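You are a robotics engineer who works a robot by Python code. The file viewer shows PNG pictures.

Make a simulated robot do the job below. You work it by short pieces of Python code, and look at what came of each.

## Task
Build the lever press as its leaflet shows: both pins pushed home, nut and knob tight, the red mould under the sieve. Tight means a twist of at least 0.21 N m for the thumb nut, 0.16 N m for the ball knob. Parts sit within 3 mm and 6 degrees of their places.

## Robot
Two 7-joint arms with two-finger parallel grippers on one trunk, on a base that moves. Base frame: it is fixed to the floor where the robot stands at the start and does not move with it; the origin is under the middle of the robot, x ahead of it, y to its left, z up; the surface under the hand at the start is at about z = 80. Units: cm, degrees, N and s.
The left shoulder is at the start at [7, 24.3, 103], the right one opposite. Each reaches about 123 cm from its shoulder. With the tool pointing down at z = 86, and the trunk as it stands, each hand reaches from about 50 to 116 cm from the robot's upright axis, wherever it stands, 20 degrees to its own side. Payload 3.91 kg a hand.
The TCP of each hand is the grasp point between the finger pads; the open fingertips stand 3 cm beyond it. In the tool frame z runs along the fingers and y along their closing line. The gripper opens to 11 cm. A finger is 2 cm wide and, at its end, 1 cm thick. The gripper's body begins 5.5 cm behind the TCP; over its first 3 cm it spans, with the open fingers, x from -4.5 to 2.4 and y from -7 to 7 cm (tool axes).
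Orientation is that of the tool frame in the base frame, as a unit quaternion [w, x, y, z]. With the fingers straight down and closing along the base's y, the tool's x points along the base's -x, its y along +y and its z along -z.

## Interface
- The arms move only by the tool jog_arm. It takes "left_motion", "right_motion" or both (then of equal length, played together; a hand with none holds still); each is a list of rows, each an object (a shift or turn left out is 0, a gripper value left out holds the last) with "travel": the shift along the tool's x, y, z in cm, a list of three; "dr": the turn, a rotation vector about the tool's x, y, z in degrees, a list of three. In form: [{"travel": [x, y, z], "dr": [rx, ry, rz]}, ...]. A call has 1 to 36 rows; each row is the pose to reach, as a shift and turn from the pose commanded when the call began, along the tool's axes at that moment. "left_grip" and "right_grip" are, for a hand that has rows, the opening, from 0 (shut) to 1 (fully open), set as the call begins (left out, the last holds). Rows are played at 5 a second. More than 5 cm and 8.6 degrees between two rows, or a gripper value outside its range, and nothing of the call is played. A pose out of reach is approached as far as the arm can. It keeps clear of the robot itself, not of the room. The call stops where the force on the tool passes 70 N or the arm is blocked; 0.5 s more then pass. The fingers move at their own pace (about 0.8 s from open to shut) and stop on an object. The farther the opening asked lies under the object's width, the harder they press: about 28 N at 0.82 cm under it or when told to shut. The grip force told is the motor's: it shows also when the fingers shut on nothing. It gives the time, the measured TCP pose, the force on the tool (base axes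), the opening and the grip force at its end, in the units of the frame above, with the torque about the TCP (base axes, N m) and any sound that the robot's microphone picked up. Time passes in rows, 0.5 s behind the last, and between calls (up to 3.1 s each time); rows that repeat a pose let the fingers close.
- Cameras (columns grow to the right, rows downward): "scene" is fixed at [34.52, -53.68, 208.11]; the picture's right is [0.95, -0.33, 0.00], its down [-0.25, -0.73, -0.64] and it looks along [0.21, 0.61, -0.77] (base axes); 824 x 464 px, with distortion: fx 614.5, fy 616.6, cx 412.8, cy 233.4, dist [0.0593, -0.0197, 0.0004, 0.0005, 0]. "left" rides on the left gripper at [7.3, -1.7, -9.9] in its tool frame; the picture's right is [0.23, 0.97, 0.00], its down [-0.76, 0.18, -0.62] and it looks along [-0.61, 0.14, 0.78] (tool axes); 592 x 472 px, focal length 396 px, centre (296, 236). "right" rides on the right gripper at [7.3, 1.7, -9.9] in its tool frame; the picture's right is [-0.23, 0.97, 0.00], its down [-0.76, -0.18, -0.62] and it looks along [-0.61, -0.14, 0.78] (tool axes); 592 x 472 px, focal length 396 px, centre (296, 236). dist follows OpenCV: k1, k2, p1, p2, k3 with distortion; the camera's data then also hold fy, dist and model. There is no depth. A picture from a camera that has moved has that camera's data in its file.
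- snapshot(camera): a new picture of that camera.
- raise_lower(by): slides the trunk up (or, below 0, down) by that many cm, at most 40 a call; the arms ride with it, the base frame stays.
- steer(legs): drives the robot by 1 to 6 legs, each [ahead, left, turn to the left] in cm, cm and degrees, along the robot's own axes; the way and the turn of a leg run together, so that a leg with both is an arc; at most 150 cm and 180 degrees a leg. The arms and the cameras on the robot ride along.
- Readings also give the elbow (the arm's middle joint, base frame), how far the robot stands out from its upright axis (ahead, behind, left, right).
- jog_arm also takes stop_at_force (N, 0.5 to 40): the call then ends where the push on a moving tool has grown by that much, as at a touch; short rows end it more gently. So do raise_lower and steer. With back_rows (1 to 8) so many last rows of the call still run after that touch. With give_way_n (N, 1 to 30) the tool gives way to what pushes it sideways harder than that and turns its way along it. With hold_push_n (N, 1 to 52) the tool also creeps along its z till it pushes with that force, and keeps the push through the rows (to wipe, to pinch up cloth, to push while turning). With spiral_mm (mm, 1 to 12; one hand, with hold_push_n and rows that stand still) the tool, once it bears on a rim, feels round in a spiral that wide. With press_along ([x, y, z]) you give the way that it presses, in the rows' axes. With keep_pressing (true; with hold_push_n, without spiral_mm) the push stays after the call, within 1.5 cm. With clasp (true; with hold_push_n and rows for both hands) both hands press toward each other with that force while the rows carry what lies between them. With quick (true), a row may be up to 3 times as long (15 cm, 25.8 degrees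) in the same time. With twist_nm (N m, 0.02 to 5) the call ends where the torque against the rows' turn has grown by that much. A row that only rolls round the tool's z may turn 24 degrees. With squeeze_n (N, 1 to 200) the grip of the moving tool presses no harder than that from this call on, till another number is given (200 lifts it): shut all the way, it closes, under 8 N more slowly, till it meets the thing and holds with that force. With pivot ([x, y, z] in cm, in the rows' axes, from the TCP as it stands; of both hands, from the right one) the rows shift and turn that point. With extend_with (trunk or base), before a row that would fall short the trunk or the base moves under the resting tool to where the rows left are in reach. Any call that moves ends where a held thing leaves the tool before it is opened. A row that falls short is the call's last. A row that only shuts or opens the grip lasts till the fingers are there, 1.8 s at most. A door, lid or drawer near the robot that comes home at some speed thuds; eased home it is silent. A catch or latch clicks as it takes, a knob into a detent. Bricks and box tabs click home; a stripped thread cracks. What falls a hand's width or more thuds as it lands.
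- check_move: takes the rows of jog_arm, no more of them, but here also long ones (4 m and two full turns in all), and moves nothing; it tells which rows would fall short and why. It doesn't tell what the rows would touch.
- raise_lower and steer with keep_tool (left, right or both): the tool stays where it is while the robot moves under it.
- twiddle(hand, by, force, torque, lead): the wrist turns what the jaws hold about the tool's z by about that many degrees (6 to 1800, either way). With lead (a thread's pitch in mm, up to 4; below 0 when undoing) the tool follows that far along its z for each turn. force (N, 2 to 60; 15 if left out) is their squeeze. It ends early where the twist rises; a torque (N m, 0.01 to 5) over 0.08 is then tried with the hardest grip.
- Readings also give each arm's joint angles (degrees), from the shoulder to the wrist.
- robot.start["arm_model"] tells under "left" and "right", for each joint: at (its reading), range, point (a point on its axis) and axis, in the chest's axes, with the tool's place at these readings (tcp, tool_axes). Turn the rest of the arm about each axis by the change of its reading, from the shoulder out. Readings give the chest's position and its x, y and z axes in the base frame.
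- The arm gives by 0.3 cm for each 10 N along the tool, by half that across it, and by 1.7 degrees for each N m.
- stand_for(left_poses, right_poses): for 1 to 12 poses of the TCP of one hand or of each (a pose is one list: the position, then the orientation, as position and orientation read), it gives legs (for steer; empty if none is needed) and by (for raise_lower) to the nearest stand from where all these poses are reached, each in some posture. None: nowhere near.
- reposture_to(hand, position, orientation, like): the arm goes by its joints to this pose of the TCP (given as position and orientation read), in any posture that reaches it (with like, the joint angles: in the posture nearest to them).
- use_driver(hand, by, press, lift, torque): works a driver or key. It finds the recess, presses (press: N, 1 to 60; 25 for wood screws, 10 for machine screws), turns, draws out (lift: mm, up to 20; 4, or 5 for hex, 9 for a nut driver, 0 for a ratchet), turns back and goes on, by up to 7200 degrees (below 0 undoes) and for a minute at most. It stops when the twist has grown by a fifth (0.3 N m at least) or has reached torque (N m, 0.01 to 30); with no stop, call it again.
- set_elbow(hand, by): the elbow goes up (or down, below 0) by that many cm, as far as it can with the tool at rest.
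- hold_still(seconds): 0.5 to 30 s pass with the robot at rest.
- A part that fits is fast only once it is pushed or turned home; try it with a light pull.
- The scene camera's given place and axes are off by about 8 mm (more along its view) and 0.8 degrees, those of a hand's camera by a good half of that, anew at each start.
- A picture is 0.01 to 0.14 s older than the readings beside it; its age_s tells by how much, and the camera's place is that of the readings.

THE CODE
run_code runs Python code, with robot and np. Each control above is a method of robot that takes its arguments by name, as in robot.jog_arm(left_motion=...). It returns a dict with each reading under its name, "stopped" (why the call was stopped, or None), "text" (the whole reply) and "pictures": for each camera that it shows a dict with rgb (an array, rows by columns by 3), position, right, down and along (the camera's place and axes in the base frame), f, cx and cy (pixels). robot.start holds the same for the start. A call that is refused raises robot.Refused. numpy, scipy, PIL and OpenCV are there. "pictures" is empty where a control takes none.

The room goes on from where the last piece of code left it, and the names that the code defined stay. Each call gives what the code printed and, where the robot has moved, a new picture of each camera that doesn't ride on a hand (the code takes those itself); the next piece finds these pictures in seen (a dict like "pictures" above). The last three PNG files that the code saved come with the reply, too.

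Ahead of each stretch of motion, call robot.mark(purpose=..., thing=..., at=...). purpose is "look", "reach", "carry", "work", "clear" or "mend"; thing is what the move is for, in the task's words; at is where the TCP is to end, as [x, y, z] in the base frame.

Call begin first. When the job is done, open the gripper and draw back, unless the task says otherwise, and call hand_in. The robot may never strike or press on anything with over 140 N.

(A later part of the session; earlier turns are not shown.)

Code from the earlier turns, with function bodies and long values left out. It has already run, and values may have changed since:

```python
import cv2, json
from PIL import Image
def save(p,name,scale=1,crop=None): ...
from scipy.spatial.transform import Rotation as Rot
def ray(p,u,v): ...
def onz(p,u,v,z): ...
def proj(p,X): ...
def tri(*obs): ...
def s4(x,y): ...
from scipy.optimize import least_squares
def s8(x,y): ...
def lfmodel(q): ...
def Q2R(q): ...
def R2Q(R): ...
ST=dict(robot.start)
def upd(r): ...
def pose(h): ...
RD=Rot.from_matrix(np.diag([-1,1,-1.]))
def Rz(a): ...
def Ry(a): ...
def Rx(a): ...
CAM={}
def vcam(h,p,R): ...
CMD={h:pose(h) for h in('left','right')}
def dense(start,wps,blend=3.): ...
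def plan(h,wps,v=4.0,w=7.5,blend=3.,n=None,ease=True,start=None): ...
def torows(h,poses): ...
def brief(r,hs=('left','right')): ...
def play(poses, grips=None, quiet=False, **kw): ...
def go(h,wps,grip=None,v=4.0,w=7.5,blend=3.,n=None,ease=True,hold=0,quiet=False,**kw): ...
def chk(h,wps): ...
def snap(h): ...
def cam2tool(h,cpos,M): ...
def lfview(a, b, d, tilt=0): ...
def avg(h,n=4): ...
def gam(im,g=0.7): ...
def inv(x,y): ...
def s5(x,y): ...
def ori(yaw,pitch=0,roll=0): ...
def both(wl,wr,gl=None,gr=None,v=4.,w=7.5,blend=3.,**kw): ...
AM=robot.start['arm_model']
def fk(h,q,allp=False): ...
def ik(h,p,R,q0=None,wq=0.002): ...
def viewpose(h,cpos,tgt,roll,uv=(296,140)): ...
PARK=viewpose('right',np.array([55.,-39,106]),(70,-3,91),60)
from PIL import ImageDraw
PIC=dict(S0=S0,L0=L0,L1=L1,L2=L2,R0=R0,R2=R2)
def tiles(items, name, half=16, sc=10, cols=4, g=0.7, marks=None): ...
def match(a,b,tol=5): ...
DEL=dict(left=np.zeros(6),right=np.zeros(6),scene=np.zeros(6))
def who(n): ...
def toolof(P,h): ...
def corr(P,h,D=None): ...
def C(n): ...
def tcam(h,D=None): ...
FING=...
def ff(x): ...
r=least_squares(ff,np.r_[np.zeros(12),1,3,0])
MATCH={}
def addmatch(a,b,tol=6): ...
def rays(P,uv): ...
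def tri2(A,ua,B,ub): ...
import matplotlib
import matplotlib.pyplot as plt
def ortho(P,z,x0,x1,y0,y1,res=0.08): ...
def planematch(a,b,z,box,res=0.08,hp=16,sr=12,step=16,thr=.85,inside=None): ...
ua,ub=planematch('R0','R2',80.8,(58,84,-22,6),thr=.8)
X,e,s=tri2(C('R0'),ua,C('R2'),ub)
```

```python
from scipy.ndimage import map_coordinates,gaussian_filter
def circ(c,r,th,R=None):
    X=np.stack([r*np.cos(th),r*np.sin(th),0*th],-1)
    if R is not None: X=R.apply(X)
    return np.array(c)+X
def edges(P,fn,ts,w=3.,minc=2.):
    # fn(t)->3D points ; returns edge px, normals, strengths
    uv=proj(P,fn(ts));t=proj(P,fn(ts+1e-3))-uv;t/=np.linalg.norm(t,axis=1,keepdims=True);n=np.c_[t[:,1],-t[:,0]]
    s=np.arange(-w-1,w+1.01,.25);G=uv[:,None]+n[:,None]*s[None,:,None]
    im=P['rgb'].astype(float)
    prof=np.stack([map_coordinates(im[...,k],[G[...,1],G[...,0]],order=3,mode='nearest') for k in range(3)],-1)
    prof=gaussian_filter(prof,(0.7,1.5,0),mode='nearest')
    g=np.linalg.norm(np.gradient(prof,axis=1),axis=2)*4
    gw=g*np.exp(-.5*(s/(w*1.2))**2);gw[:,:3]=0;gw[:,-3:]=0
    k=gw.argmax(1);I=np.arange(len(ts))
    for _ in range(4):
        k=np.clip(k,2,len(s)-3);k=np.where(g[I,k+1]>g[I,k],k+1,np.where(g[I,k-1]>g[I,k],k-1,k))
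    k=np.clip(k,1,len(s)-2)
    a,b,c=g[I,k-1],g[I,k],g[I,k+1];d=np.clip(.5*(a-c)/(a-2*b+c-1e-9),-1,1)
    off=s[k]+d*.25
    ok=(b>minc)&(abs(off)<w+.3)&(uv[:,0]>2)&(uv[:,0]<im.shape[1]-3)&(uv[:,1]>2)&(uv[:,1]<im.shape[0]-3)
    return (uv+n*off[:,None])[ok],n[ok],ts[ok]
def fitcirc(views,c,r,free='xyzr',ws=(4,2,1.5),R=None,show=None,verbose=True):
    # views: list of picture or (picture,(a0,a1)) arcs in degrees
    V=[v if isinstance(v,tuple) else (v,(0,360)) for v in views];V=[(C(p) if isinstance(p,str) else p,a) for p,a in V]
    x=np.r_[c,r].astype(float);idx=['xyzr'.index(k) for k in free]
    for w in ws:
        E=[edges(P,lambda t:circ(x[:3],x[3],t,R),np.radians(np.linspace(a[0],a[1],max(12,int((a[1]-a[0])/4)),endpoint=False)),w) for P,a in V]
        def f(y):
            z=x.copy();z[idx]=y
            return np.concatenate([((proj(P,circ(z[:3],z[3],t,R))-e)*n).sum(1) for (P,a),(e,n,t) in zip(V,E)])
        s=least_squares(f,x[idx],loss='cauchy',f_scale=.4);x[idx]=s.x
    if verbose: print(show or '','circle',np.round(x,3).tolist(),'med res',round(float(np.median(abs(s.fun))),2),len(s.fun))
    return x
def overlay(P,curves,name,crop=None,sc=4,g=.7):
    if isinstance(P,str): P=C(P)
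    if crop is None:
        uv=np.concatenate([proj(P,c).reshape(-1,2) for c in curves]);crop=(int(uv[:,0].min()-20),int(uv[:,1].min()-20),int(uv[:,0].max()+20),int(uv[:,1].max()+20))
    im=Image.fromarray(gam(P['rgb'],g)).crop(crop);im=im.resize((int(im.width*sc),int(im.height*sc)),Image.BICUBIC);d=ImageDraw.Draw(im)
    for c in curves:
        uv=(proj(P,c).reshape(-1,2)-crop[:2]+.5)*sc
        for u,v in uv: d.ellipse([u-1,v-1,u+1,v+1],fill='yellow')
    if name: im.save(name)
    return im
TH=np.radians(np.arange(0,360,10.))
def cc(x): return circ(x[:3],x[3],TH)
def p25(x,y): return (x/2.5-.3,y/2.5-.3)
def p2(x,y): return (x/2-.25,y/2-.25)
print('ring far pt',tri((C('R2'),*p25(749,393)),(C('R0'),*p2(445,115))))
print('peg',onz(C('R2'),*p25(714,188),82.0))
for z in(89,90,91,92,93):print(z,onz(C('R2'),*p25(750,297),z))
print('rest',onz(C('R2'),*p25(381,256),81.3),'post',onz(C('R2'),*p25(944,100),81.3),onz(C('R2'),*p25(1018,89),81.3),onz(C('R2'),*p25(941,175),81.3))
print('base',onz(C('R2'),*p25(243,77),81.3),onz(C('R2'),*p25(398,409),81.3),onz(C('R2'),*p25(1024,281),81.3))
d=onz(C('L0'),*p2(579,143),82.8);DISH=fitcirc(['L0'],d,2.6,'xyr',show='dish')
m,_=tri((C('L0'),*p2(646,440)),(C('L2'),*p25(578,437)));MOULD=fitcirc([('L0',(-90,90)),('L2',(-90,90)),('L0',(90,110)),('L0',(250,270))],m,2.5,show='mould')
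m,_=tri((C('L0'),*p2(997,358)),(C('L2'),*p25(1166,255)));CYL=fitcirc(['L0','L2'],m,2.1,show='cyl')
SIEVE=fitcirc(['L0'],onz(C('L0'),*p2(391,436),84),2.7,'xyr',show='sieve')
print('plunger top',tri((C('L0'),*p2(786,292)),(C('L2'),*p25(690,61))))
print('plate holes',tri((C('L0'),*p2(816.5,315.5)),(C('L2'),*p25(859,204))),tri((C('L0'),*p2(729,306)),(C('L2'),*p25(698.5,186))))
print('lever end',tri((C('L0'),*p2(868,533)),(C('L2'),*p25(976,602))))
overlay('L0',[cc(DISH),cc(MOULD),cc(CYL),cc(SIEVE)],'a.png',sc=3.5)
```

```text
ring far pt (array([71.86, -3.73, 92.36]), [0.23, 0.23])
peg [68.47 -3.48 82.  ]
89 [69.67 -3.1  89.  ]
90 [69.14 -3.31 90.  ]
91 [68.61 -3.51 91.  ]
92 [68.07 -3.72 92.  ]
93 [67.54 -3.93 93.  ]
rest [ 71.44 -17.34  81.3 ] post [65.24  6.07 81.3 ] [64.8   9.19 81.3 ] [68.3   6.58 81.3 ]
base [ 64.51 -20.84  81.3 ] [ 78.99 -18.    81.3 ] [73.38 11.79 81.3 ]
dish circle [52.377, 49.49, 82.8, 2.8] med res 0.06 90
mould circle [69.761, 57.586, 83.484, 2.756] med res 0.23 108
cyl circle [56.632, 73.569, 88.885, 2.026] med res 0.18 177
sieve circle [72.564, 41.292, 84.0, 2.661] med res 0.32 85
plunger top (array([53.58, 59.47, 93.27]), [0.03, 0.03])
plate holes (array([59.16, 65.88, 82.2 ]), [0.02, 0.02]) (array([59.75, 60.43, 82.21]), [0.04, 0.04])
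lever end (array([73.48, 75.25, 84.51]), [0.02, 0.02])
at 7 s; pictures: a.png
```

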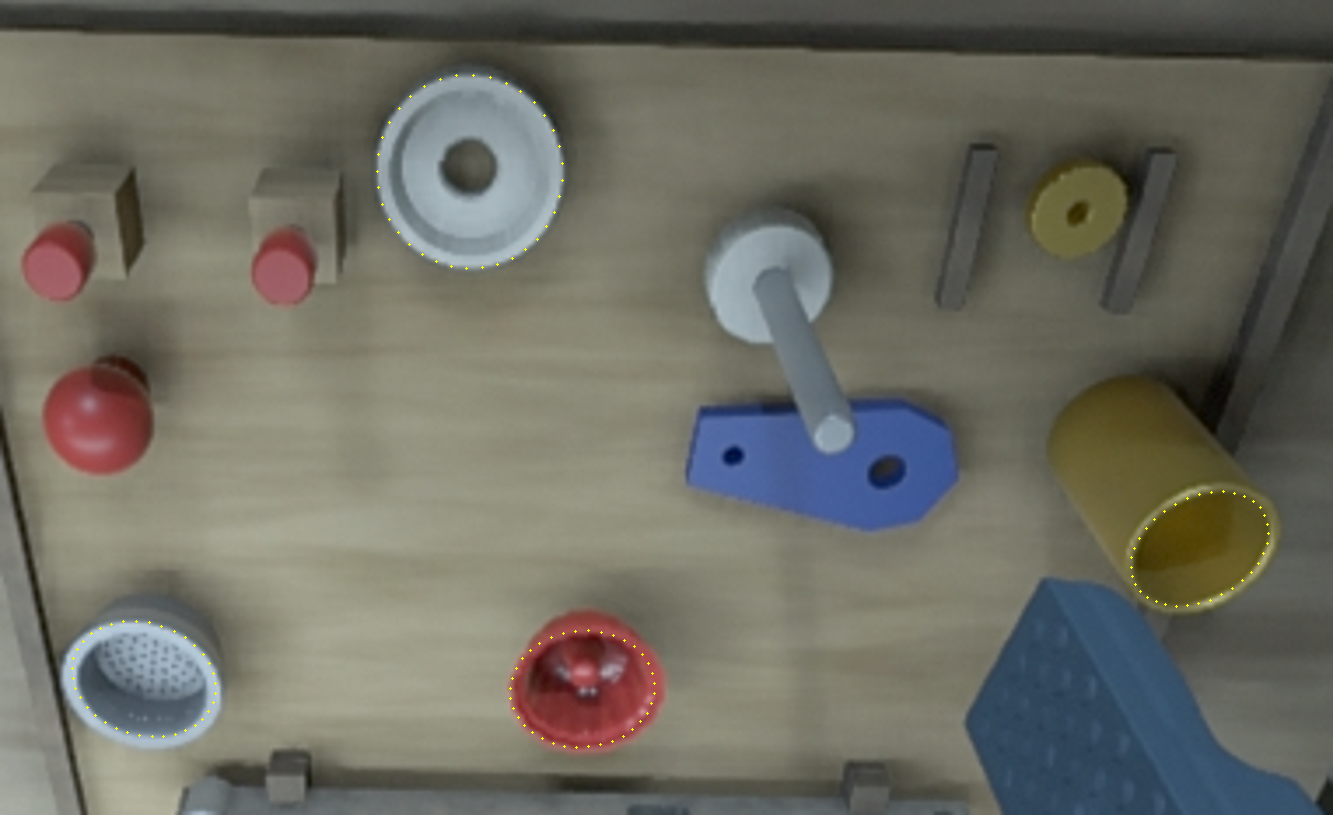

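```python
YAW=10.7
EX=np.array([np.cos(np.radians(YAW)),np.sin(np.radians(YAW)),0]);EY=np.array([-EX[1],EX[0],0]);EZ=np.array([0,0,1.])
def oriB(yaw,phi): return Rz(yaw)*Ry(-phi)*Rz(180)*RD
def hv(yaw): return np.array([np.cos(np.radians(yaw)),np.sin(np.radians(yaw)),0])
PEG=np.array([68.5,-3.5,81.3])
def tiltpose(c,yaw,phi,a,h): return np.array([c[0],c[1],81.3])+hv(yaw)*a+EZ*h,oriB(yaw,phi)
def ikpath(h,wps,q=None,start=None,show=True):
    q=np.array(ST[h+'_joint angles'] if q is None else q,float);st=start or CMD[h]
    for w in wps:
        worst=0
        for p,R in plan(h,[w],start=st,ease=False):
            q,e=ik(h,p,R,q);worst=max(worst,e)
        st=w
        if show: print(w[0],q.round(),round(worst,2),'elbow',fk(h,q,True)[2][3].round())
    return q
dp=tiltpose(DISH,-20,55,-1.64,2.57);pp=tiltpose(PEG,8,55,-1.64,2.57);mp=tiltpose(MOULD,50,55,-1.5,3.8)
up=lambda w,z:(w[0]+EZ*z,w[1])
for mid in(-100,80):
    print(mid)
    W=[(np.array([50,55,104.]),ori(mid,0)),up(dp,10),dp,up(dp,10),(pp[0]-EX*10+EZ*5,pp[1]),pp,(pp[0]-EX*10+EZ*5,pp[1]),up(mp,10),mp]
    ikpath('left',W)
    chk('left',W)
for n,uv in dict(b1a=(29,192),b1b=(124,277),b2a=(249,199),b2b=(340,200),b2c=(338,283)).items():
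    pass
print('table edge',onz(C('L0'),*p2(0,10),80.1),onz(C('L0'),*p2(900,28),80.1),'tray front',onz(C('L0'),*p2(600,70),81.3))
for z in (84,84.5): print('block2',[onz(C('L0'),*p2(*uv),z) for uv in((453,161),(504,162),(504,208))])
print('blockfoot',onz(C('L0'),*p2(505,142),81.3),onz(C('L0'),*p2(459,141),81.3),onz(C('L0'),*p2(386,141),81.3))
for z in (87,88): print('pins',onz(C('L0'),*p2(471,202),z),onz(C('L0'),*p2(341,199),z))
print('knob',tri((C('L0'),*p2(366,286)),(C('L2'),*p25(10,133))))
```

```text
-100
[ 50.  55. 104.] [  12.   88.   15.  123.  103. -113.  -65.] 0.0 elbow [ 11.  78. 103.]
[50.84 50.05 93.87] [ -35.   61.   54.  140.   78.  -63. -172.] 0.01 elbow [-5. 73. 82.]
[50.84 50.05 83.87] [ -54.   62.   53.  139.   70.  -44. -172.] 0.0 elbow [-10.  74.  88.]
[50.84 50.05 93.87] [ -50.   65.   64.  140.   79.  -54. -170.] 0.0 elbow [-7. 75. 89.]
[57.05 -5.58 88.87] [-66. 147.  68. 141.  46. -83. -61.] 10.73 elbow [ 51.  51. 121.]
[66.88 -3.73 83.87] [-66. 147.  60. 133.  40. -73. -63.] 10.42 elbow [ 51.  51. 120.]
[57.05 -5.58 88.87] [-66. 147.  68. 141.  46. -83. -61.] 10.73 elbow [ 51.  51. 121.]
[68.8  56.44 95.1 ] [-53. 103.  53. 124.  41. -90. -84.] 8.05 elbow [ 20.  76. 110.]
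[68.8  56.44 85.1 ] [-60. 104.  48. 123.  34. -86. -75.] 0.0 elbow [ 22.  76. 109.]
every row is in reach
80
[ 50.  55. 104.] [ 23. 104.  -7. 123. 110. -97. 110.] 0.0 elbow [  6.  77. 116.]
[50.84 50.05 93.87] [ 18. 132. -43. 140. 116.   6. 171.] 0.0 elbow [ -1.  66. 137.]
[50.84 50.05 83.87] [  1. 129. -42. 139. 121.  21. 160.] 0.0 elbow [  9.  68. 135.]
[50.84 50.05 93.87] [ 18. 132. -43. 140. 119.   5. 169.] 0.0 elbow [ -1.  66. 136.]
[57.05 -5.58 88.87] [-66. 147.  40. 144. 164.  77. 140.] 23.38 elbow [ 51.  52. 119.]
[66.88 -3.73 83.87] [-66. 147.  38. 134. 164.  66. 144.] 22.76 elbow [ 51.  52. 119.]
[57.05 -5.58 88.87] [-66. 147.  40. 144. 164.  77. 140.] 23.38 elbow [ 51.  52. 119.]
[68.8  56.44 95.1 ] [-66.  93.  46. 130. 164.  80. 111.] 22.58 elbow [ 13.  78. 103.]
[68.8  56.44 85.1 ] [-66.  95.  38. 128. 164.  77. 119.] 19.71 elbow [ 14.  78. 103.]
every row is in reach
table edge [53.08 19.51 80.1 ] [43.8  64.58 80.1 ] tray front [48.87 49.88 81.3 ]
block2 [array([54.2 , 43.25, 84.  ]), array([53.67, 45.84, 84.  ]), array([56.06, 46.21, 84.  ])]
block2 [array([54.03, 43.3 , 84.5 ]), array([53.51, 45.86, 84.5 ]), array([55.87, 46.22, 84.5 ])]
blockfoot [53.48 45.63 81.3 ] [53.97 43.18 81.3 ] [54.84 39.3  81.3 ]
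pins [54.99 44.65 87.  ] [56.25 38.32 87.  ]
pins [54.61 44.73 88.  ] [55.84 38.56 88.  ]
knob (array([62.32, 39.14, 83.91]), [0.01, 0.01])
at 7 s; pictures: scene
```

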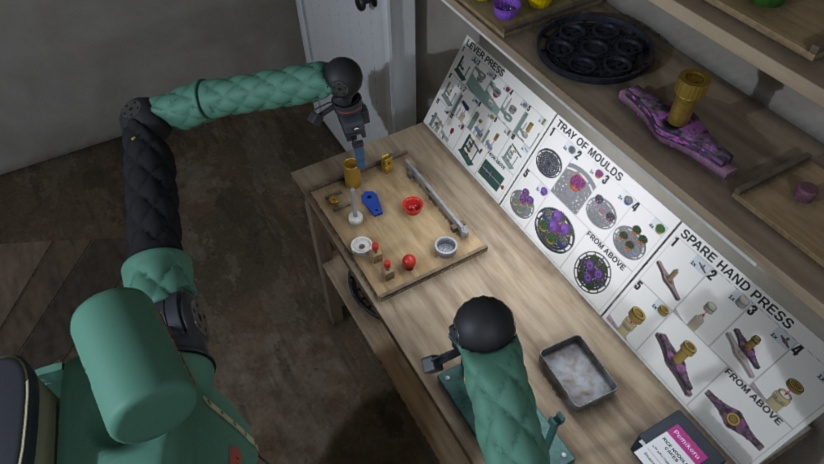

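```python
def cylpts(c,r,z0,z1,fill=True):
    o=[]
    for z in np.linspace(z0,z1,max(2,int((z1-z0)/.5)+1)): o.append(circ([c[0],c[1],z],r,np.radians(np.arange(0,360,12.))))
    if fill: o.append(circ([c[0],c[1],z1],r/2,TH))
    return np.concatenate(o)
def boxpts(c,hx,hy,z0,z1,yaw=None):
    ex=hv(YAW if yaw is None else yaw);ey=np.cross(EZ,ex)
    g=np.stack(np.meshgrid(np.linspace(-hx,hx,max(2,int(hx*3)+1)),np.linspace(-hy,hy,max(2,int(hy*3)+1)),np.linspace(z0,z1,max(2,int((z1-z0)*1.5)+1))),-1).reshape(-1,3)
    return np.array([c[0],c[1],0])+g[:,:1]*ex+g[:,1:2]*ey+g[:,2:]*EZ
OBS=dict(plunger=np.r_[cylpts((53.58,59.47),.5,81.3,93.3),cylpts((53.58,59.47),2,81.3,83)],barrel=cylpts((56.63,73.57),2.2,81.3,88.9),
 pin1=np.r_[boxpts((56.1,38.4),1.25,1.25,81.3,84.3),cylpts((56.1,38.4),.85,84,88)],pin2=np.r_[boxpts((54.85,44.7),1.25,1.25,81.3,84.3),cylpts((54.85,44.7),.85,84,88)],
 knob=cylpts((62.3,39.15),1.7,81.3,86),sieve=cylpts((72.6,41.3),2.9,81.3,84.2),mould=cylpts(MOULD,2.9,81.3,84.2),
 lever=boxpts((76.3,59),.6,16.5,81.3,85),fork=boxpts((68.5,74.5),1.1,1.1,81.3,86.5),plate=boxpts((59.4,63.7),2,4.3,81.3,82.2,6),
 post=boxpts(PEG+EY*11.6,1.6,1.6,81.3,107),ring=np.r_[cylpts(PEG,3.8,90,91.3,False),boxpts(PEG+EY*7,1,3.3,90,91.3)],stud=cylpts(PEG+EY*5.5,.8,91,101),rest=cylpts((71.44,-17.34),1.3,81.3,105))
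def handboxes(h,o):
    s=-1 if h=='left' else 1
    B=dict(body=((-4.5,-7,-8.5),(2.4,7,-5.5)),rear=((-5.5,-5,-14),(4,5,-8.5)),cam=((5.3,s*1.9-3,-14),(11,s*1.9+3,-8.3)))
    for k,sg in(('f+',1),('f-',-1)):
        for nm,t,z0,z1,w in(('t',1.1,1,2.8,1.),('m',1.6,-1,1,1.05),('b',2.3,-5.5,-1,1.3)):
            ys=sorted([sg*o/2,sg*(o/2+t)]);B[k+nm]=((-w,ys[0],z0),(w,ys[1],z1))
    return B
def clear(h,poses,o,skip=(),lim=2.5):
    B=handboxes(h,o);res={}
    for i,(p,R) in enumerate(poses):
        Ri=R.inv()
        for n,pts in OBS.items():
            if n in skip or np.linalg.norm(pts.mean(0)-p)>50: continue
            q=Ri.apply(pts-p);ds={'wrist':np.linalg.norm(q-[0,0,-19],axis=1).min()-6.5}
            for k,(a,b) in B.items():
                d=np.maximum(np.array(a)-q,q-np.array(b));ds[k]=(np.linalg.norm(np.maximum(d,0),axis=1)+np.minimum(d.max(1),0)).min()
            k=min(ds,key=ds.get)
            if ds[k]<res.get(n,(lim,))[0]: res[n]=(round(float(ds[k]),2),k,i)
        for k,(a,b) in B.items():
            z=(p+R.apply(np.stack(np.meshgrid(*zip(a,b)),-1).reshape(-1,3)))[:,2].min()-81.3
            if z<res.get('floor',(lim,))[0]: res['floor']=(round(float(z),2),k,i)
    print('clear',len(poses),res)
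dp=tiltpose(DISH,-15,55,-1.64,2.62)
pre=(dp[0]+EZ*6-hv(-15)*3,dp[1])
W=[(np.array([51,54,106.]),ori(-100,0)),(pre[0]+EZ*8,oriB(-5,40)),pre]
clear('left',plan('left',W),11);clear('left',[dp],7.5);clear('left',[pp,up(pp,1)],7.5);clear('left',[mp],7.5,('mould',))
clear('right',plan('right',[PARK]),11,lim=8)
r=chk('left',W+[dp]);print(r)
print(proj(corr(vcam('left',*pre),'left'),[DISH[:3],[54.85,44.7,87.5],[56.1,38.4,87.5],[53.58,59.47,83]]))
```

```text
clear 30 {}
clear 1 {'plunger': (2.33, 'f-b', 0), 'pin2': (0.88, 'f+t', 0), 'floor': (0.19, 'f+t', 0)}
clear 2 {'ring': (0.98, 'body', 1), 'stud': (1.17, 'cam', 0), 'floor': (0.14, 'f+t', 0)}
clear 1 {'pin2': (2.08, 'wrist', 0), 'lever': (1.96, 'f+t', 0), 'floor': (1.37, 'f+t', 0)}
clear 9 {'rest': (6.09, 'f-t', 2)}
left hand would fall short: row 2 (row 2: joint 2, 7 at its end (1 is at the shoulder); short by 0.3 cm and 8.0 degrees; another posture of the arm reaches the last pose; with extend_with the robot looks for a place from which the rows are in reach)
{'stopped': None, 'text': 'left hand would fall short: row 2 (row 2: joint 2, 7 at its end (1 is at the shoulder); short by 0.3 cm and 8.0 degrees; another posture of the arm reaches the last pose; with extend_with the robot looks for a place from which the rows are in reach)', 'left hand would fall short': 'row 2 (row 2: joint 2, 7 at its end (1 is at the shoulder); short by 0.3 cm and 8.0 degrees; another posture of the arm reaches the last pose; with extend_with the robot looks for a place from which the rows are in reach)', 'pictures': {}}
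[[281.13 178.95]
 [398.32  77.18]
 [515.28  55.34]
 [ 63.67 163.27]]
at 7 s; pictures: scene
```

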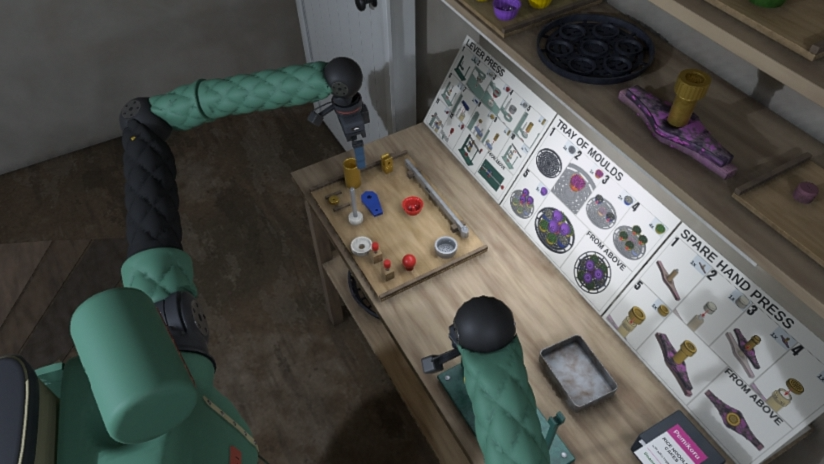

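```python
def ikall(h,p,R,n=40,dz=0,seed=0):
    rg=np.array(AM[h]['range']);mid=rg.mean(1);half=(rg[:,1]-rg[:,0])/2;rs=np.random.RandomState(seed);out=[]
    p=np.array(p)-EZ*dz
    def f(q):
        P,Q=fk(h,q);return np.r_[(P-p)*5,np.degrees((Q*R.inv()).as_rotvec())*3,((q-mid)/half)**3]
    for i in range(n):
        r=least_squares(f,mid+half*rs.uniform(-.7,.7,7),bounds=(rg[:,0],rg[:,1]),max_nfev=80)
        if np.linalg.norm(r.fun[:6])<.5 and not any(abs(r.x-o).max()<25 for o in out): out.append(r.x)
    return out
for dz in(0,15):
  for n,w in dict(dp=dp,pp=pp,mp=mp,ring=(PEG+EZ*16,ori(190)),ring0=(PEG+EZ*16,ori(10))).items():
    for q in ikall('left',*w,n=10,dz=dz): print(dz,n,q.round(),'elbow',(fk('left',q,True)[2][3]+EZ*dz).round())
```

```text
0 dp [ -23.   44.   39.  141. -117.   70.    3.] elbow [-5. 64. 68.]
0 dp [  80.  110.  -94.  141. -128.   28.   37.] elbow [ -8.  76. 105.]
0 dp [  6. 125. -43. 141. 145.  20. 138.] elbow [  6.  70. 132.]
0 dp [ -3.  23.  40. 141.  57. -95. 168.] elbow [ 7. 48. 54.]
0 dp [ 25. 117. -54. 141.   4. -16. -86.] elbow [ -0.  74. 123.]
0 dp [132.   4. 132. 141. -61. -81.  19.] elbow [ 48.  31. 137.]
0 pp [ 107.   19. -116.  125. -139.   91.  122.] elbow [ 57.  39. 116.]
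0 pp [ 20. -11. -33. 125. 147. 100.  22.] elbow [28. 12. 54.]
0 pp [ 104.   20. -114.  125.   40.  -92.  -60.] elbow [ 58.  40. 114.]
0 pp [  45.   15.  -56.  125.   -4. -113. -119.] elbow [46. 35. 67.]
0 mp [  81.   79.  -88.  123. -150.   91.   97.] elbow [ 21.  77. 101.]
0 mp [ 30.  -5.  29. 123. 149.  89.   0.] elbow [37. 21. 58.]
0 mp [ 36. -15.  38. 123. -37. -82. 169.] elbow [41. 12. 62.]
0 mp [ 72.  79. -78. 123.  29. -92. -85.] elbow [21. 77. 99.]
0 mp [  27.   68.  -24.  123.   20.  -99. -101.] elbow [20. 74. 85.]
0 mp [-36. 120.  14. 123.  40. -74. -60.] elbow [ 26.  71. 123.]
0 ring [ 113.   25. -102.  106.  -71.   82.   87.] elbow [ 54.  44. 122.]
0 ring [109.  26. -98. 106. 107. -86. -92.] elbow [ 55.  45. 119.]
0 ring0 [ 112.   25. -102.  106.  -71.   83.  -93.] elbow [ 54.  44. 121.]
0 ring0 [110.  26. -99. 106. 107. -85.  88.] elbow [ 55.  44. 119.]
15 dp [ -25.   28.   31.  134. -125.   64.  -15.] elbow [-10.  52.  74.]
15 dp [ 106.  108. -136.  134. -154.   24.   47.] elbow [ -6.  77. 111.]
15 dp [ -9. 110. -40. 134. 141.  28. 128.] elbow [ 12.  76. 133.]
15 dp [-11.  10.  39. 134.  51. -83. 150.] elbow [-1. 36. 65.]
15 dp [ 13. 104. -57. 134. -26. -24. -69.] elbow [  7.  78. 128.]
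15 dp [115.  11. 142. 134. -50. -87.  10.] elbow [ 56.  37. 137.]
15 pp [  92.   18. -121.  120. -153.   92.  125.] elbow [ 60.  38. 118.]
15 pp [  9.  -4. -35. 120. 147.  86.  32.] elbow [19. 18. 65.]
15 pp [  31.   17.  -58.  120.  -15.  -99. -118.] elbow [36. 37. 74.]
15 pp [  61.   25.  -88.  120.    7. -101.  -87.] elbow [51. 44. 93.]
15 mp [  67.   76.  -90.  118. -161.   85.  107.] elbow [ 23.  76. 111.]
15 mp [ 14.  -0.  24. 118. 155.  78.  16.] elbow [23. 26. 66.]
15 mp [ 28. -21.  44. 118. -32. -66. 172.] elbow [33.  8. 74.]
15 mp [ 51.  75. -71. 118.  17. -86. -78.] elbow [ 21.  76. 108.]
15 mp [   8.   53.  -13.  118.    2.  -91. -107.] elbow [15. 67. 85.]
15 ring [ 100.   26. -103.  108.  -84.   79.   91.] elbow [ 57.  44. 125.]
15 ring [  97.   26. -100.  108.   94.  -82.  -89.] elbow [ 57.  45. 123.]
15 ring0 [  99.   26. -103.  108.  -84.   79.  -89.] elbow [ 57.  44. 125.]
15 ring0 [  97.   26. -100.  108.   94.  -81.   91.] elbow [ 57.  45. 124.]
at 7 s; pictures: none, as the robot has not moved
```

```python
def jpath(h,q1,target,n=30):
    q0=np.array(ST[h+'_joint angles'],float);P0,R0_=fk(h,q0);P1,R1=fk(h,q1);out=[]
    d0=CMD[h][0]-P0;d1=target[0]-P1;r0=(CMD[h][1]*R0_.inv()).as_rotvec();r1=(target[1]*R1.inv()).as_rotvec()
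    for t in np.arange(1,n+1)/n:
        P,R=fk(h,q0+(q1-q0)*t);out.append((P+d0*(1-t)+d1*t,Rot.from_rotvec(r0*(1-t)+r1*t)*R))
    return out
q1,e=ik('left',*pre,[30,112,-50,142,40,-25,-120]);print(q1,e,fk('left',q1,True)[2][3])
JP=jpath('left',q1,pre,12)
for p,R in JP: print(p,R.apply([0,0,1]),R.apply([1,0,0]))
# keep high until the turn is nearly over
Wl=[(np.array([56,61,107.])+(pre[0]-np.array([56,61,107.]))*np.array([min(1,1.25*t),min(1,1.25*t),t**2]),R) for t,(p,R) in zip(np.arange(1,13)/12,JP)]
ps=plan('left',Wl,blend=1.5);clear('left',ps,9)
chk('left',ps);chk('left',Wl+[dp,up(dp,8),(np.array([46,30,95.]),oriB(0,55)),(pp[0]-EX*9+EZ*3,pp[1]),pp])
```

```text
[  38.98  122.08  -59.01  143.27   38.82  -12.54 -118.65] 0.0003102602818255465 [ -7.93  71.78 124.3 ]
[ 57.48  60.82 105.02] [ 0.13  0.07 -0.99] [-0.97  0.22 -0.11]
[ 58.63  60.8  103.21] [ 0.22  0.14 -0.96] [-0.88  0.44 -0.14]
[ 59.42  60.81 101.56] [ 0.32  0.19 -0.93] [-0.75  0.65 -0.12]
[ 59.85  60.75 100.05] [ 0.41  0.22 -0.89] [-0.56  0.83 -0.05]
[59.87 60.53 98.64] [ 0.49  0.24 -0.84] [-0.34  0.94  0.06]
[59.49 60.08 97.3 ] [ 0.57  0.23 -0.79] [-0.1   0.97  0.2 ]
[58.67 59.35 95.98] [ 0.64  0.2  -0.74] [0.13 0.93 0.36]
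[57.4  58.29 94.68] [ 0.7   0.15 -0.7 ] [0.33 0.8  0.5 ]
[55.68 56.9  93.39] [ 0.74  0.08 -0.66] [0.49 0.61 0.62]
[53.51 55.16 92.14] [ 0.78 -0.01 -0.63] [0.59 0.37 0.72]
[50.91 53.09 90.97] [ 0.79 -0.11 -0.6 ] [0.61 0.11 0.78]
[47.9  50.69 89.92] [ 0.79 -0.21 -0.57] [ 0.55 -0.15  0.82]
clear 28 {}
left hand would fall short: row 19, 20, 21, 22, 23, 24, 25, 26 (row 19: joint 4 at its end (1 is at the shoulder); short by 1.1 cm and 7.0 degrees; another posture of the arm reaches the last pose; with extend_with the robot looks for a place from which the rows are in reach)
left hand would fall short: row 9, 10, 11, 12, 15, 16 (row 9: joint 4 at its end (1 is at the shoulder); short by 2.4 cm and 15.0 degrees; another posture of the arm reaches the last pose; with extend_with the robot looks for a place from which the rows are in reach)
at 7 s; pictures: scene
```

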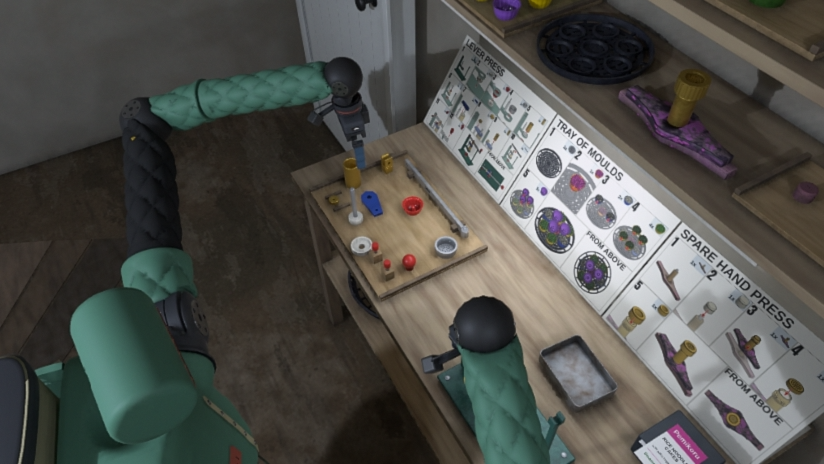

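```python
robot.mark(purpose='reach',thing='mould dish (trunk up so that the tilted grasp is in reach)',at=[56,61,107])
r=upd(robot.raise_lower(by=24,keep_tool='both'));brief(r);print(ST['chest position'],ST['left_elbow'],ST['right_elbow'])
for h in CMD: CMD[h]=pose(h)
for q0 in([10,100,-45,132,30,-30,-120],[30,100,-70,132,0,-25,-90]):
    q1,e=ik('left',*pre,q0);print(q1,e,fk('left',q1,True)[2][3])
    JP=jpath('left',q1,pre,12);p0=CMD['left'][0]
    Wl=[(p0+(pre[0]-p0)*np.array([t,t,t**2]),R) for t,(p,R) in zip(np.arange(1,13)/12,JP)]
    ps=plan('left',Wl,blend=1.5);clear('left',ps,9)
    chk('left',ps);chk('left',Wl+[dp,up(dp,8),(np.array([54,30,95.]),oriB(0,55)),(pp[0]-EX*9+EZ*3,pp[1]),pp])
chk('right',[PARK])
```

```text
left p [ 55.73  61.15 107.13] ypr [ 0.12 -1.95 -0.12] F [0.5, -0.5, 0.6] M [0.04, 0.04, 0.0] open 10.98 gf 0.0 J [-3.8, 70.7, 17.4, 118.4, 77.4, -108.2, 22.5]
right p [ 59.74  -8.17 113.08] ypr [15.15 -8.02  7.98] F [-0.7, 0.2, 0.0] M [0.01, 0.0, -0.02] open 10.99 gf 0.2 J [89.5, 45.9, -82.7, 128.7, -90.6, 85.1, -112.7]
[0.88, 0.28, 126.91] [9.37, 75.86, 110.04] [47.06, -60.62, 126.99]
[ 30.75 102.32 -78.13 133.83 -32.   -22.96 -68.79] 0.0036443432649665244 [  3.67  77.79 134.31]
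clear 29 {'plunger': (2.44, 'f-t', 23)}
every row is in reach
left hand would fall short: row 15, 16 (row 15: joint 4 at its end (1 is at the shoulder); short by 5.2 cm and 4.0 degrees; another posture of the arm reaches the last pose; with extend_with the robot looks for a place from which the rows are in reach)
[ 38.14 102.08 -84.52 133.83 -29.08 -22.1  -72.56] 0.001552047803256783 [  2.62  77.84 133.33]
clear 29 {'plunger': (2.43, 'f-t', 23)}
every row is in reach
left hand would fall short: row 15, 16 (row 15: joint 4 at its end (1 is at the shoulder); short by 5.2 cm and 4.0 degrees; another posture of the arm reaches the last pose; with extend_with the robot looks for a place from which the rows are in reach)
every row is in reach
at 11 s; pictures: scene
```

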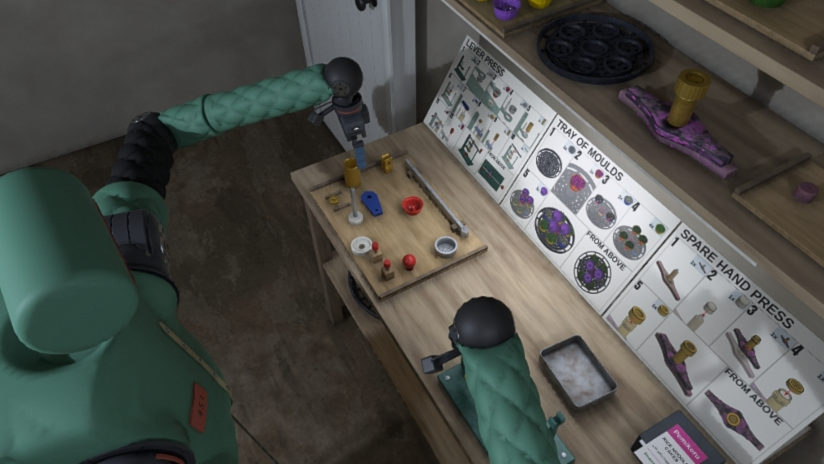

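```python
robot.mark(purpose='reach',thing='mould dish',at=[float(a) for a in dp[0]])
both(Wl,[PARK],gl=0.72,blend=1.5)
PIC['L3']=avg('left');PIC['R3']=avg('right');print(ST['left_elbow'],ST['right_elbow'])
overlay('L3',[cc(DISH)],'l.png',(0,0,592,380),2.5);overlay('R3',[cc(np.r_[PEG[:2],91.2,3.8])],'r.png',(0,0,592,380),2.5)
```

```text
left p [47.9  50.66 89.9 ] ypr [165.36  55.16   0.26] F [-0.4, -0.7, 0.4] M [0.0, -0.01, 0.02] open 7.9 gf 0.1 J [-65.9, 64.4, 35.7, 134.4, 31.3, -23.1, -146.6]
right p [ 61.87 -28.9  103.13] ypr [ 20.5  -26.43  54.36] F [0.5, 0.2, -0.6] M [0.02, 0.03, -0.02] open 10.99 gf 0.1 J [15.0, 33.0, 3.0, 117.2, -81.5, 100.2, -172.3]
left joints allow a turn about the tool's z of: [20.0, -330.0]
right joints allow a turn about the tool's z of: [360.0, 0.0]
[-11.11, 73.85, 115.93] [22.51, -53.96, 84.59]
at 18 s; pictures: scene, l.png, r.png
```

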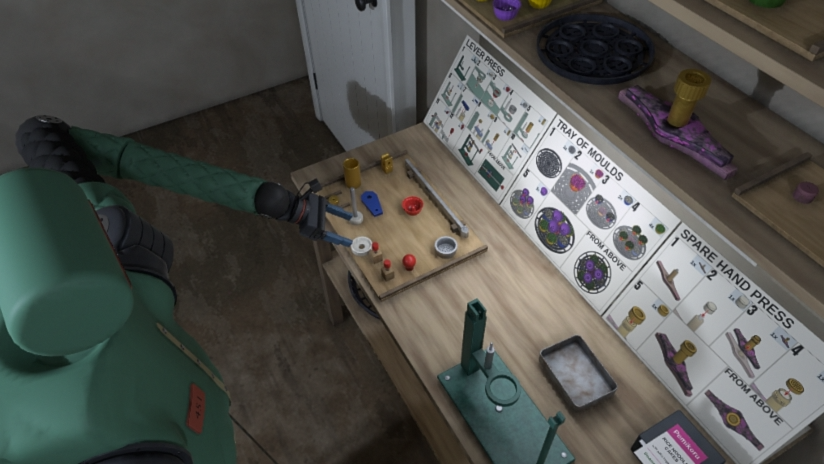

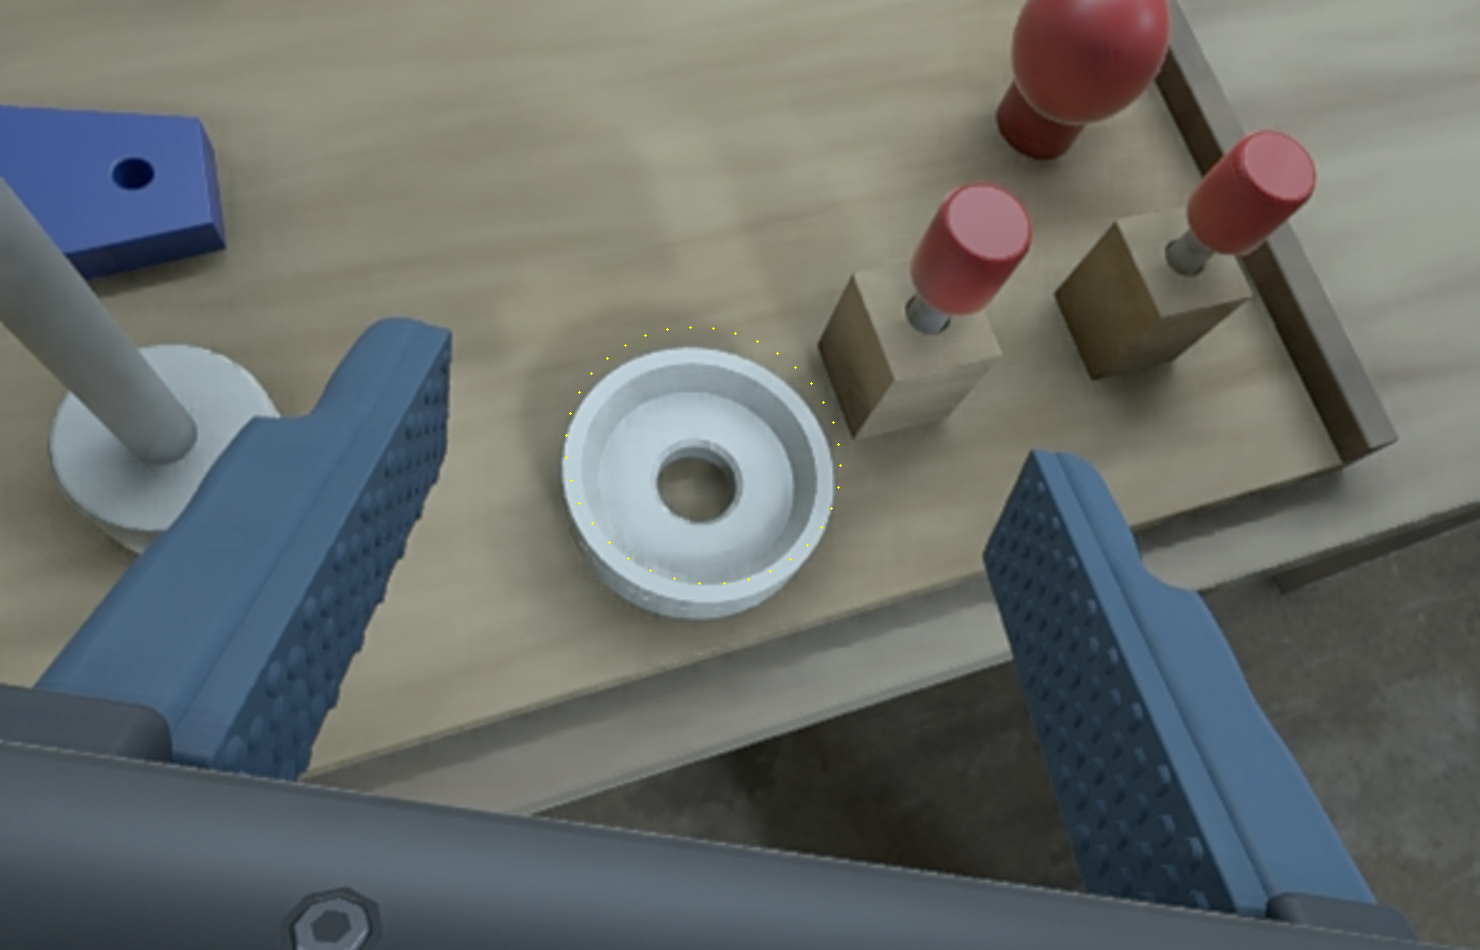

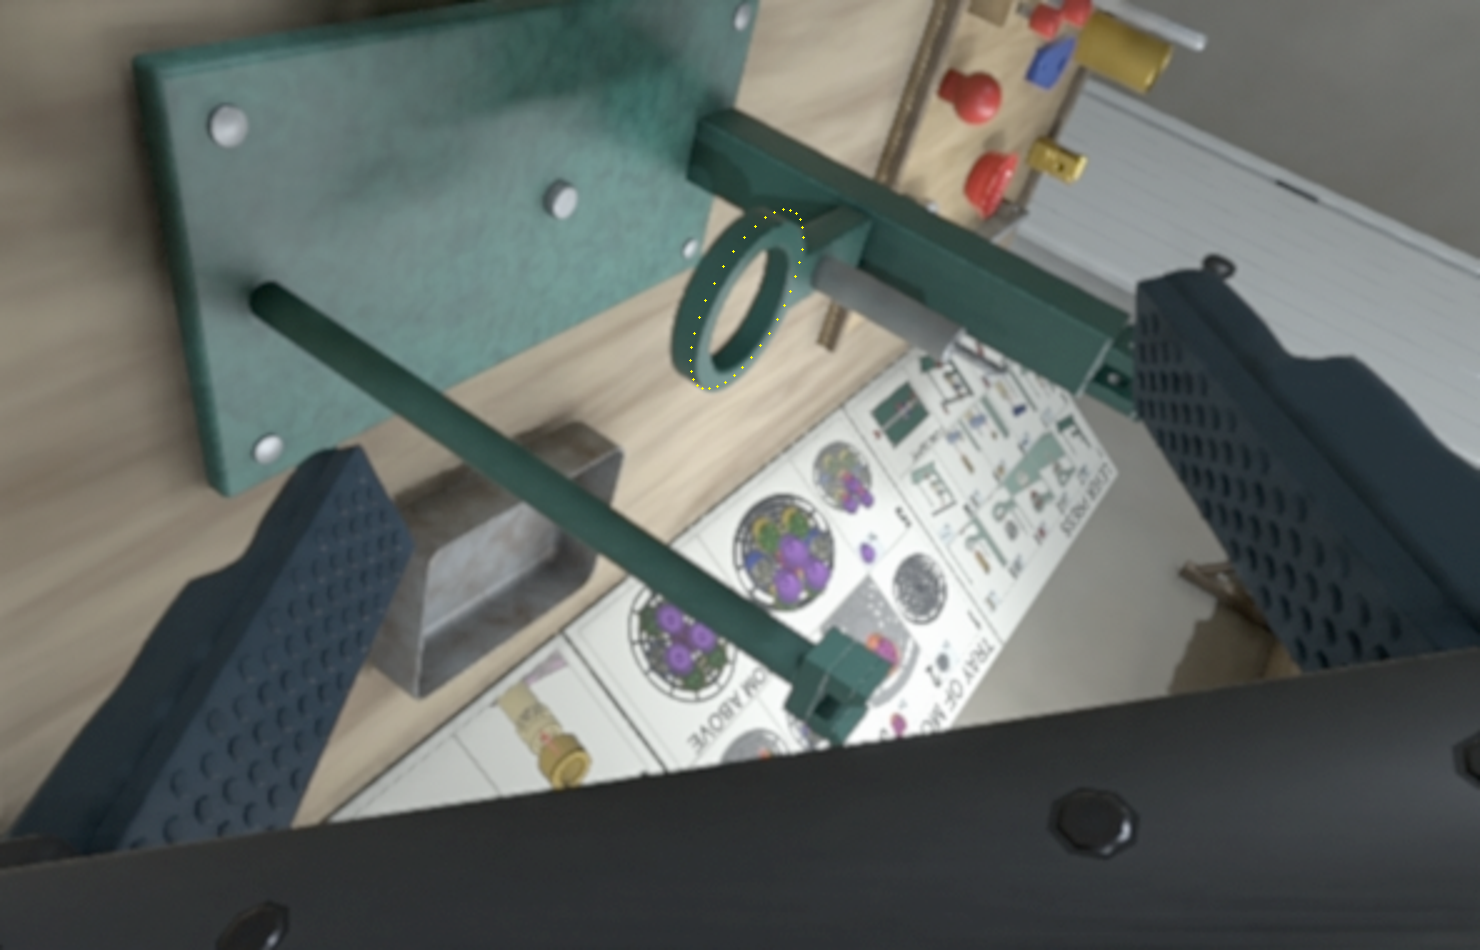

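```python
PIC['S1']=seen['scene']
def arcs(v): return v if isinstance(v,tuple) else (v,(0,360))
CIR={};PTS={};PLM={}
def addc(name,views,c,r,ws=(5,3,2,1.5)):
    x=fitcirc(views,c,r,ws=ws,show=name);CIR[name]=dict(x=x,views=[arcs(v) for v in views]);return x
def addc_ind(name,views,z,r):
    # views: (pic,(u,v)[,arc]) ; per-view fit first, keeps the edges
    E=[];xs=[]
    for v in views:
        P=C(v[0]);a=v[2] if len(v)>2 else (0,360)
        x=fitcirc([(P,a)],onz(P,*v[1],z),r,'xyr',ws=(2.5,1.5,1.2),show=name+' '+v[0]);xs.append(x)
        e,n,t=edges(P,lambda t:circ(x[:3],x[3],t),np.radians(np.arange(a[0],a[1],8.)),1.2);E.append((v[0],e,n,t))
    CIR[name]=dict(x=np.mean(xs,0),E=E)
addc_ind('dish',[('L0',p2(579,143)),('L3',p25(698,474),(-110,110))],82.8,2.8)
addc_ind('hs',[('L0',p2(729,306)),('L2',p25(698.5,186)),('L3',p25(133,173))],82.2,.37)
addc_ind('hb',[('L0',p2(816.5,315.5)),('L2',p25(859,204))],82.2,.62)
addc_ind('barrel',[('L0',p2(997,358)),('L2',p25(1166,255))],88.9,2.0)
addc_ind('ring_in',[('R2',p25(751,299)),('R3',p25(746,301)),('R0',proj(C('R0'),[68.5,-3.5,91.2]),(-30,30))],91.2,2.7)
it=[('L0',*p2(453,161)),('L0',*p2(504,162)),('L0',*p2(504,208)),('L0',*p2(380,157)),('L3',*p25(1001,353)),('L3',*p25(895,379)),('L3',*p25(854,273)),('L3',*p25(1162,316)),
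    ('L0',*p2(471,202)),('L0',*p2(341,199)),('L0',*p2(243,66)),('L0',*p2(380,204)),('L3',*p25(988,222)),('L3',*p25(1276,168)),('L3',*p25(1396,438)),('L3',*p25(1115,222))]
tiles(it,'a.png')
it=[('R2',*p25(305,117)),('R2',*p25(419,378)),('R2',*p25(714,188)),('R2',*p25(998,428)),('R3',*p25(229,126)),('R3',*p25(267,449)),('R3',*p25(563,200)),('R3',*p25(1003,368)),
    ('R0',*p2(280,217)),('R2',*p25(970,380)),('R3',*p25(955,343)),('R3',*p25(1113,378)),('L3',452/2.5,330/2.5),('L3',448/2.5,445/2.5),('L3',1032/2.5,450/2.5),('L3',984/2.5,553/2.5)]
tiles(it,'b.png')
```

```text
dish L0 circle [52.377, 49.49, 82.8, 2.8] med res 0.06 90
dish L3 circle [51.959, 49.648, 82.8, 2.742] med res 0.06 55
hs L0 circle [59.739, 60.427, 82.2, 0.361] med res 0.05 90
hs L2 circle [59.799, 60.411, 82.2, 0.378] med res 0.04 90
hs L3 circle [59.304, 60.359, 82.2, 0.384] med res 0.09 90
hb L0 circle [59.143, 65.886, 82.2, 0.658] med res 0.06 90
hb L2 circle [59.208, 65.882, 82.2, 0.678] med res 0.07 90
barrel L0 circle [56.588, 73.587, 88.9, 2.031] med res 0.08 90
barrel L2 circle [56.639, 73.553, 88.9, 2.027] med res 0.11 86
ring_in R2 circle [68.904, -3.384, 91.2, 2.757] med res 0.14 90
ring_in R3 circle [68.322, -3.406, 91.2, 2.874] med res 0.48 63
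ring_in R0 circle [68.617, -3.32, 91.2, 2.604] med res 0.04 15
at 18 s; pictures: a.png, b.png
```

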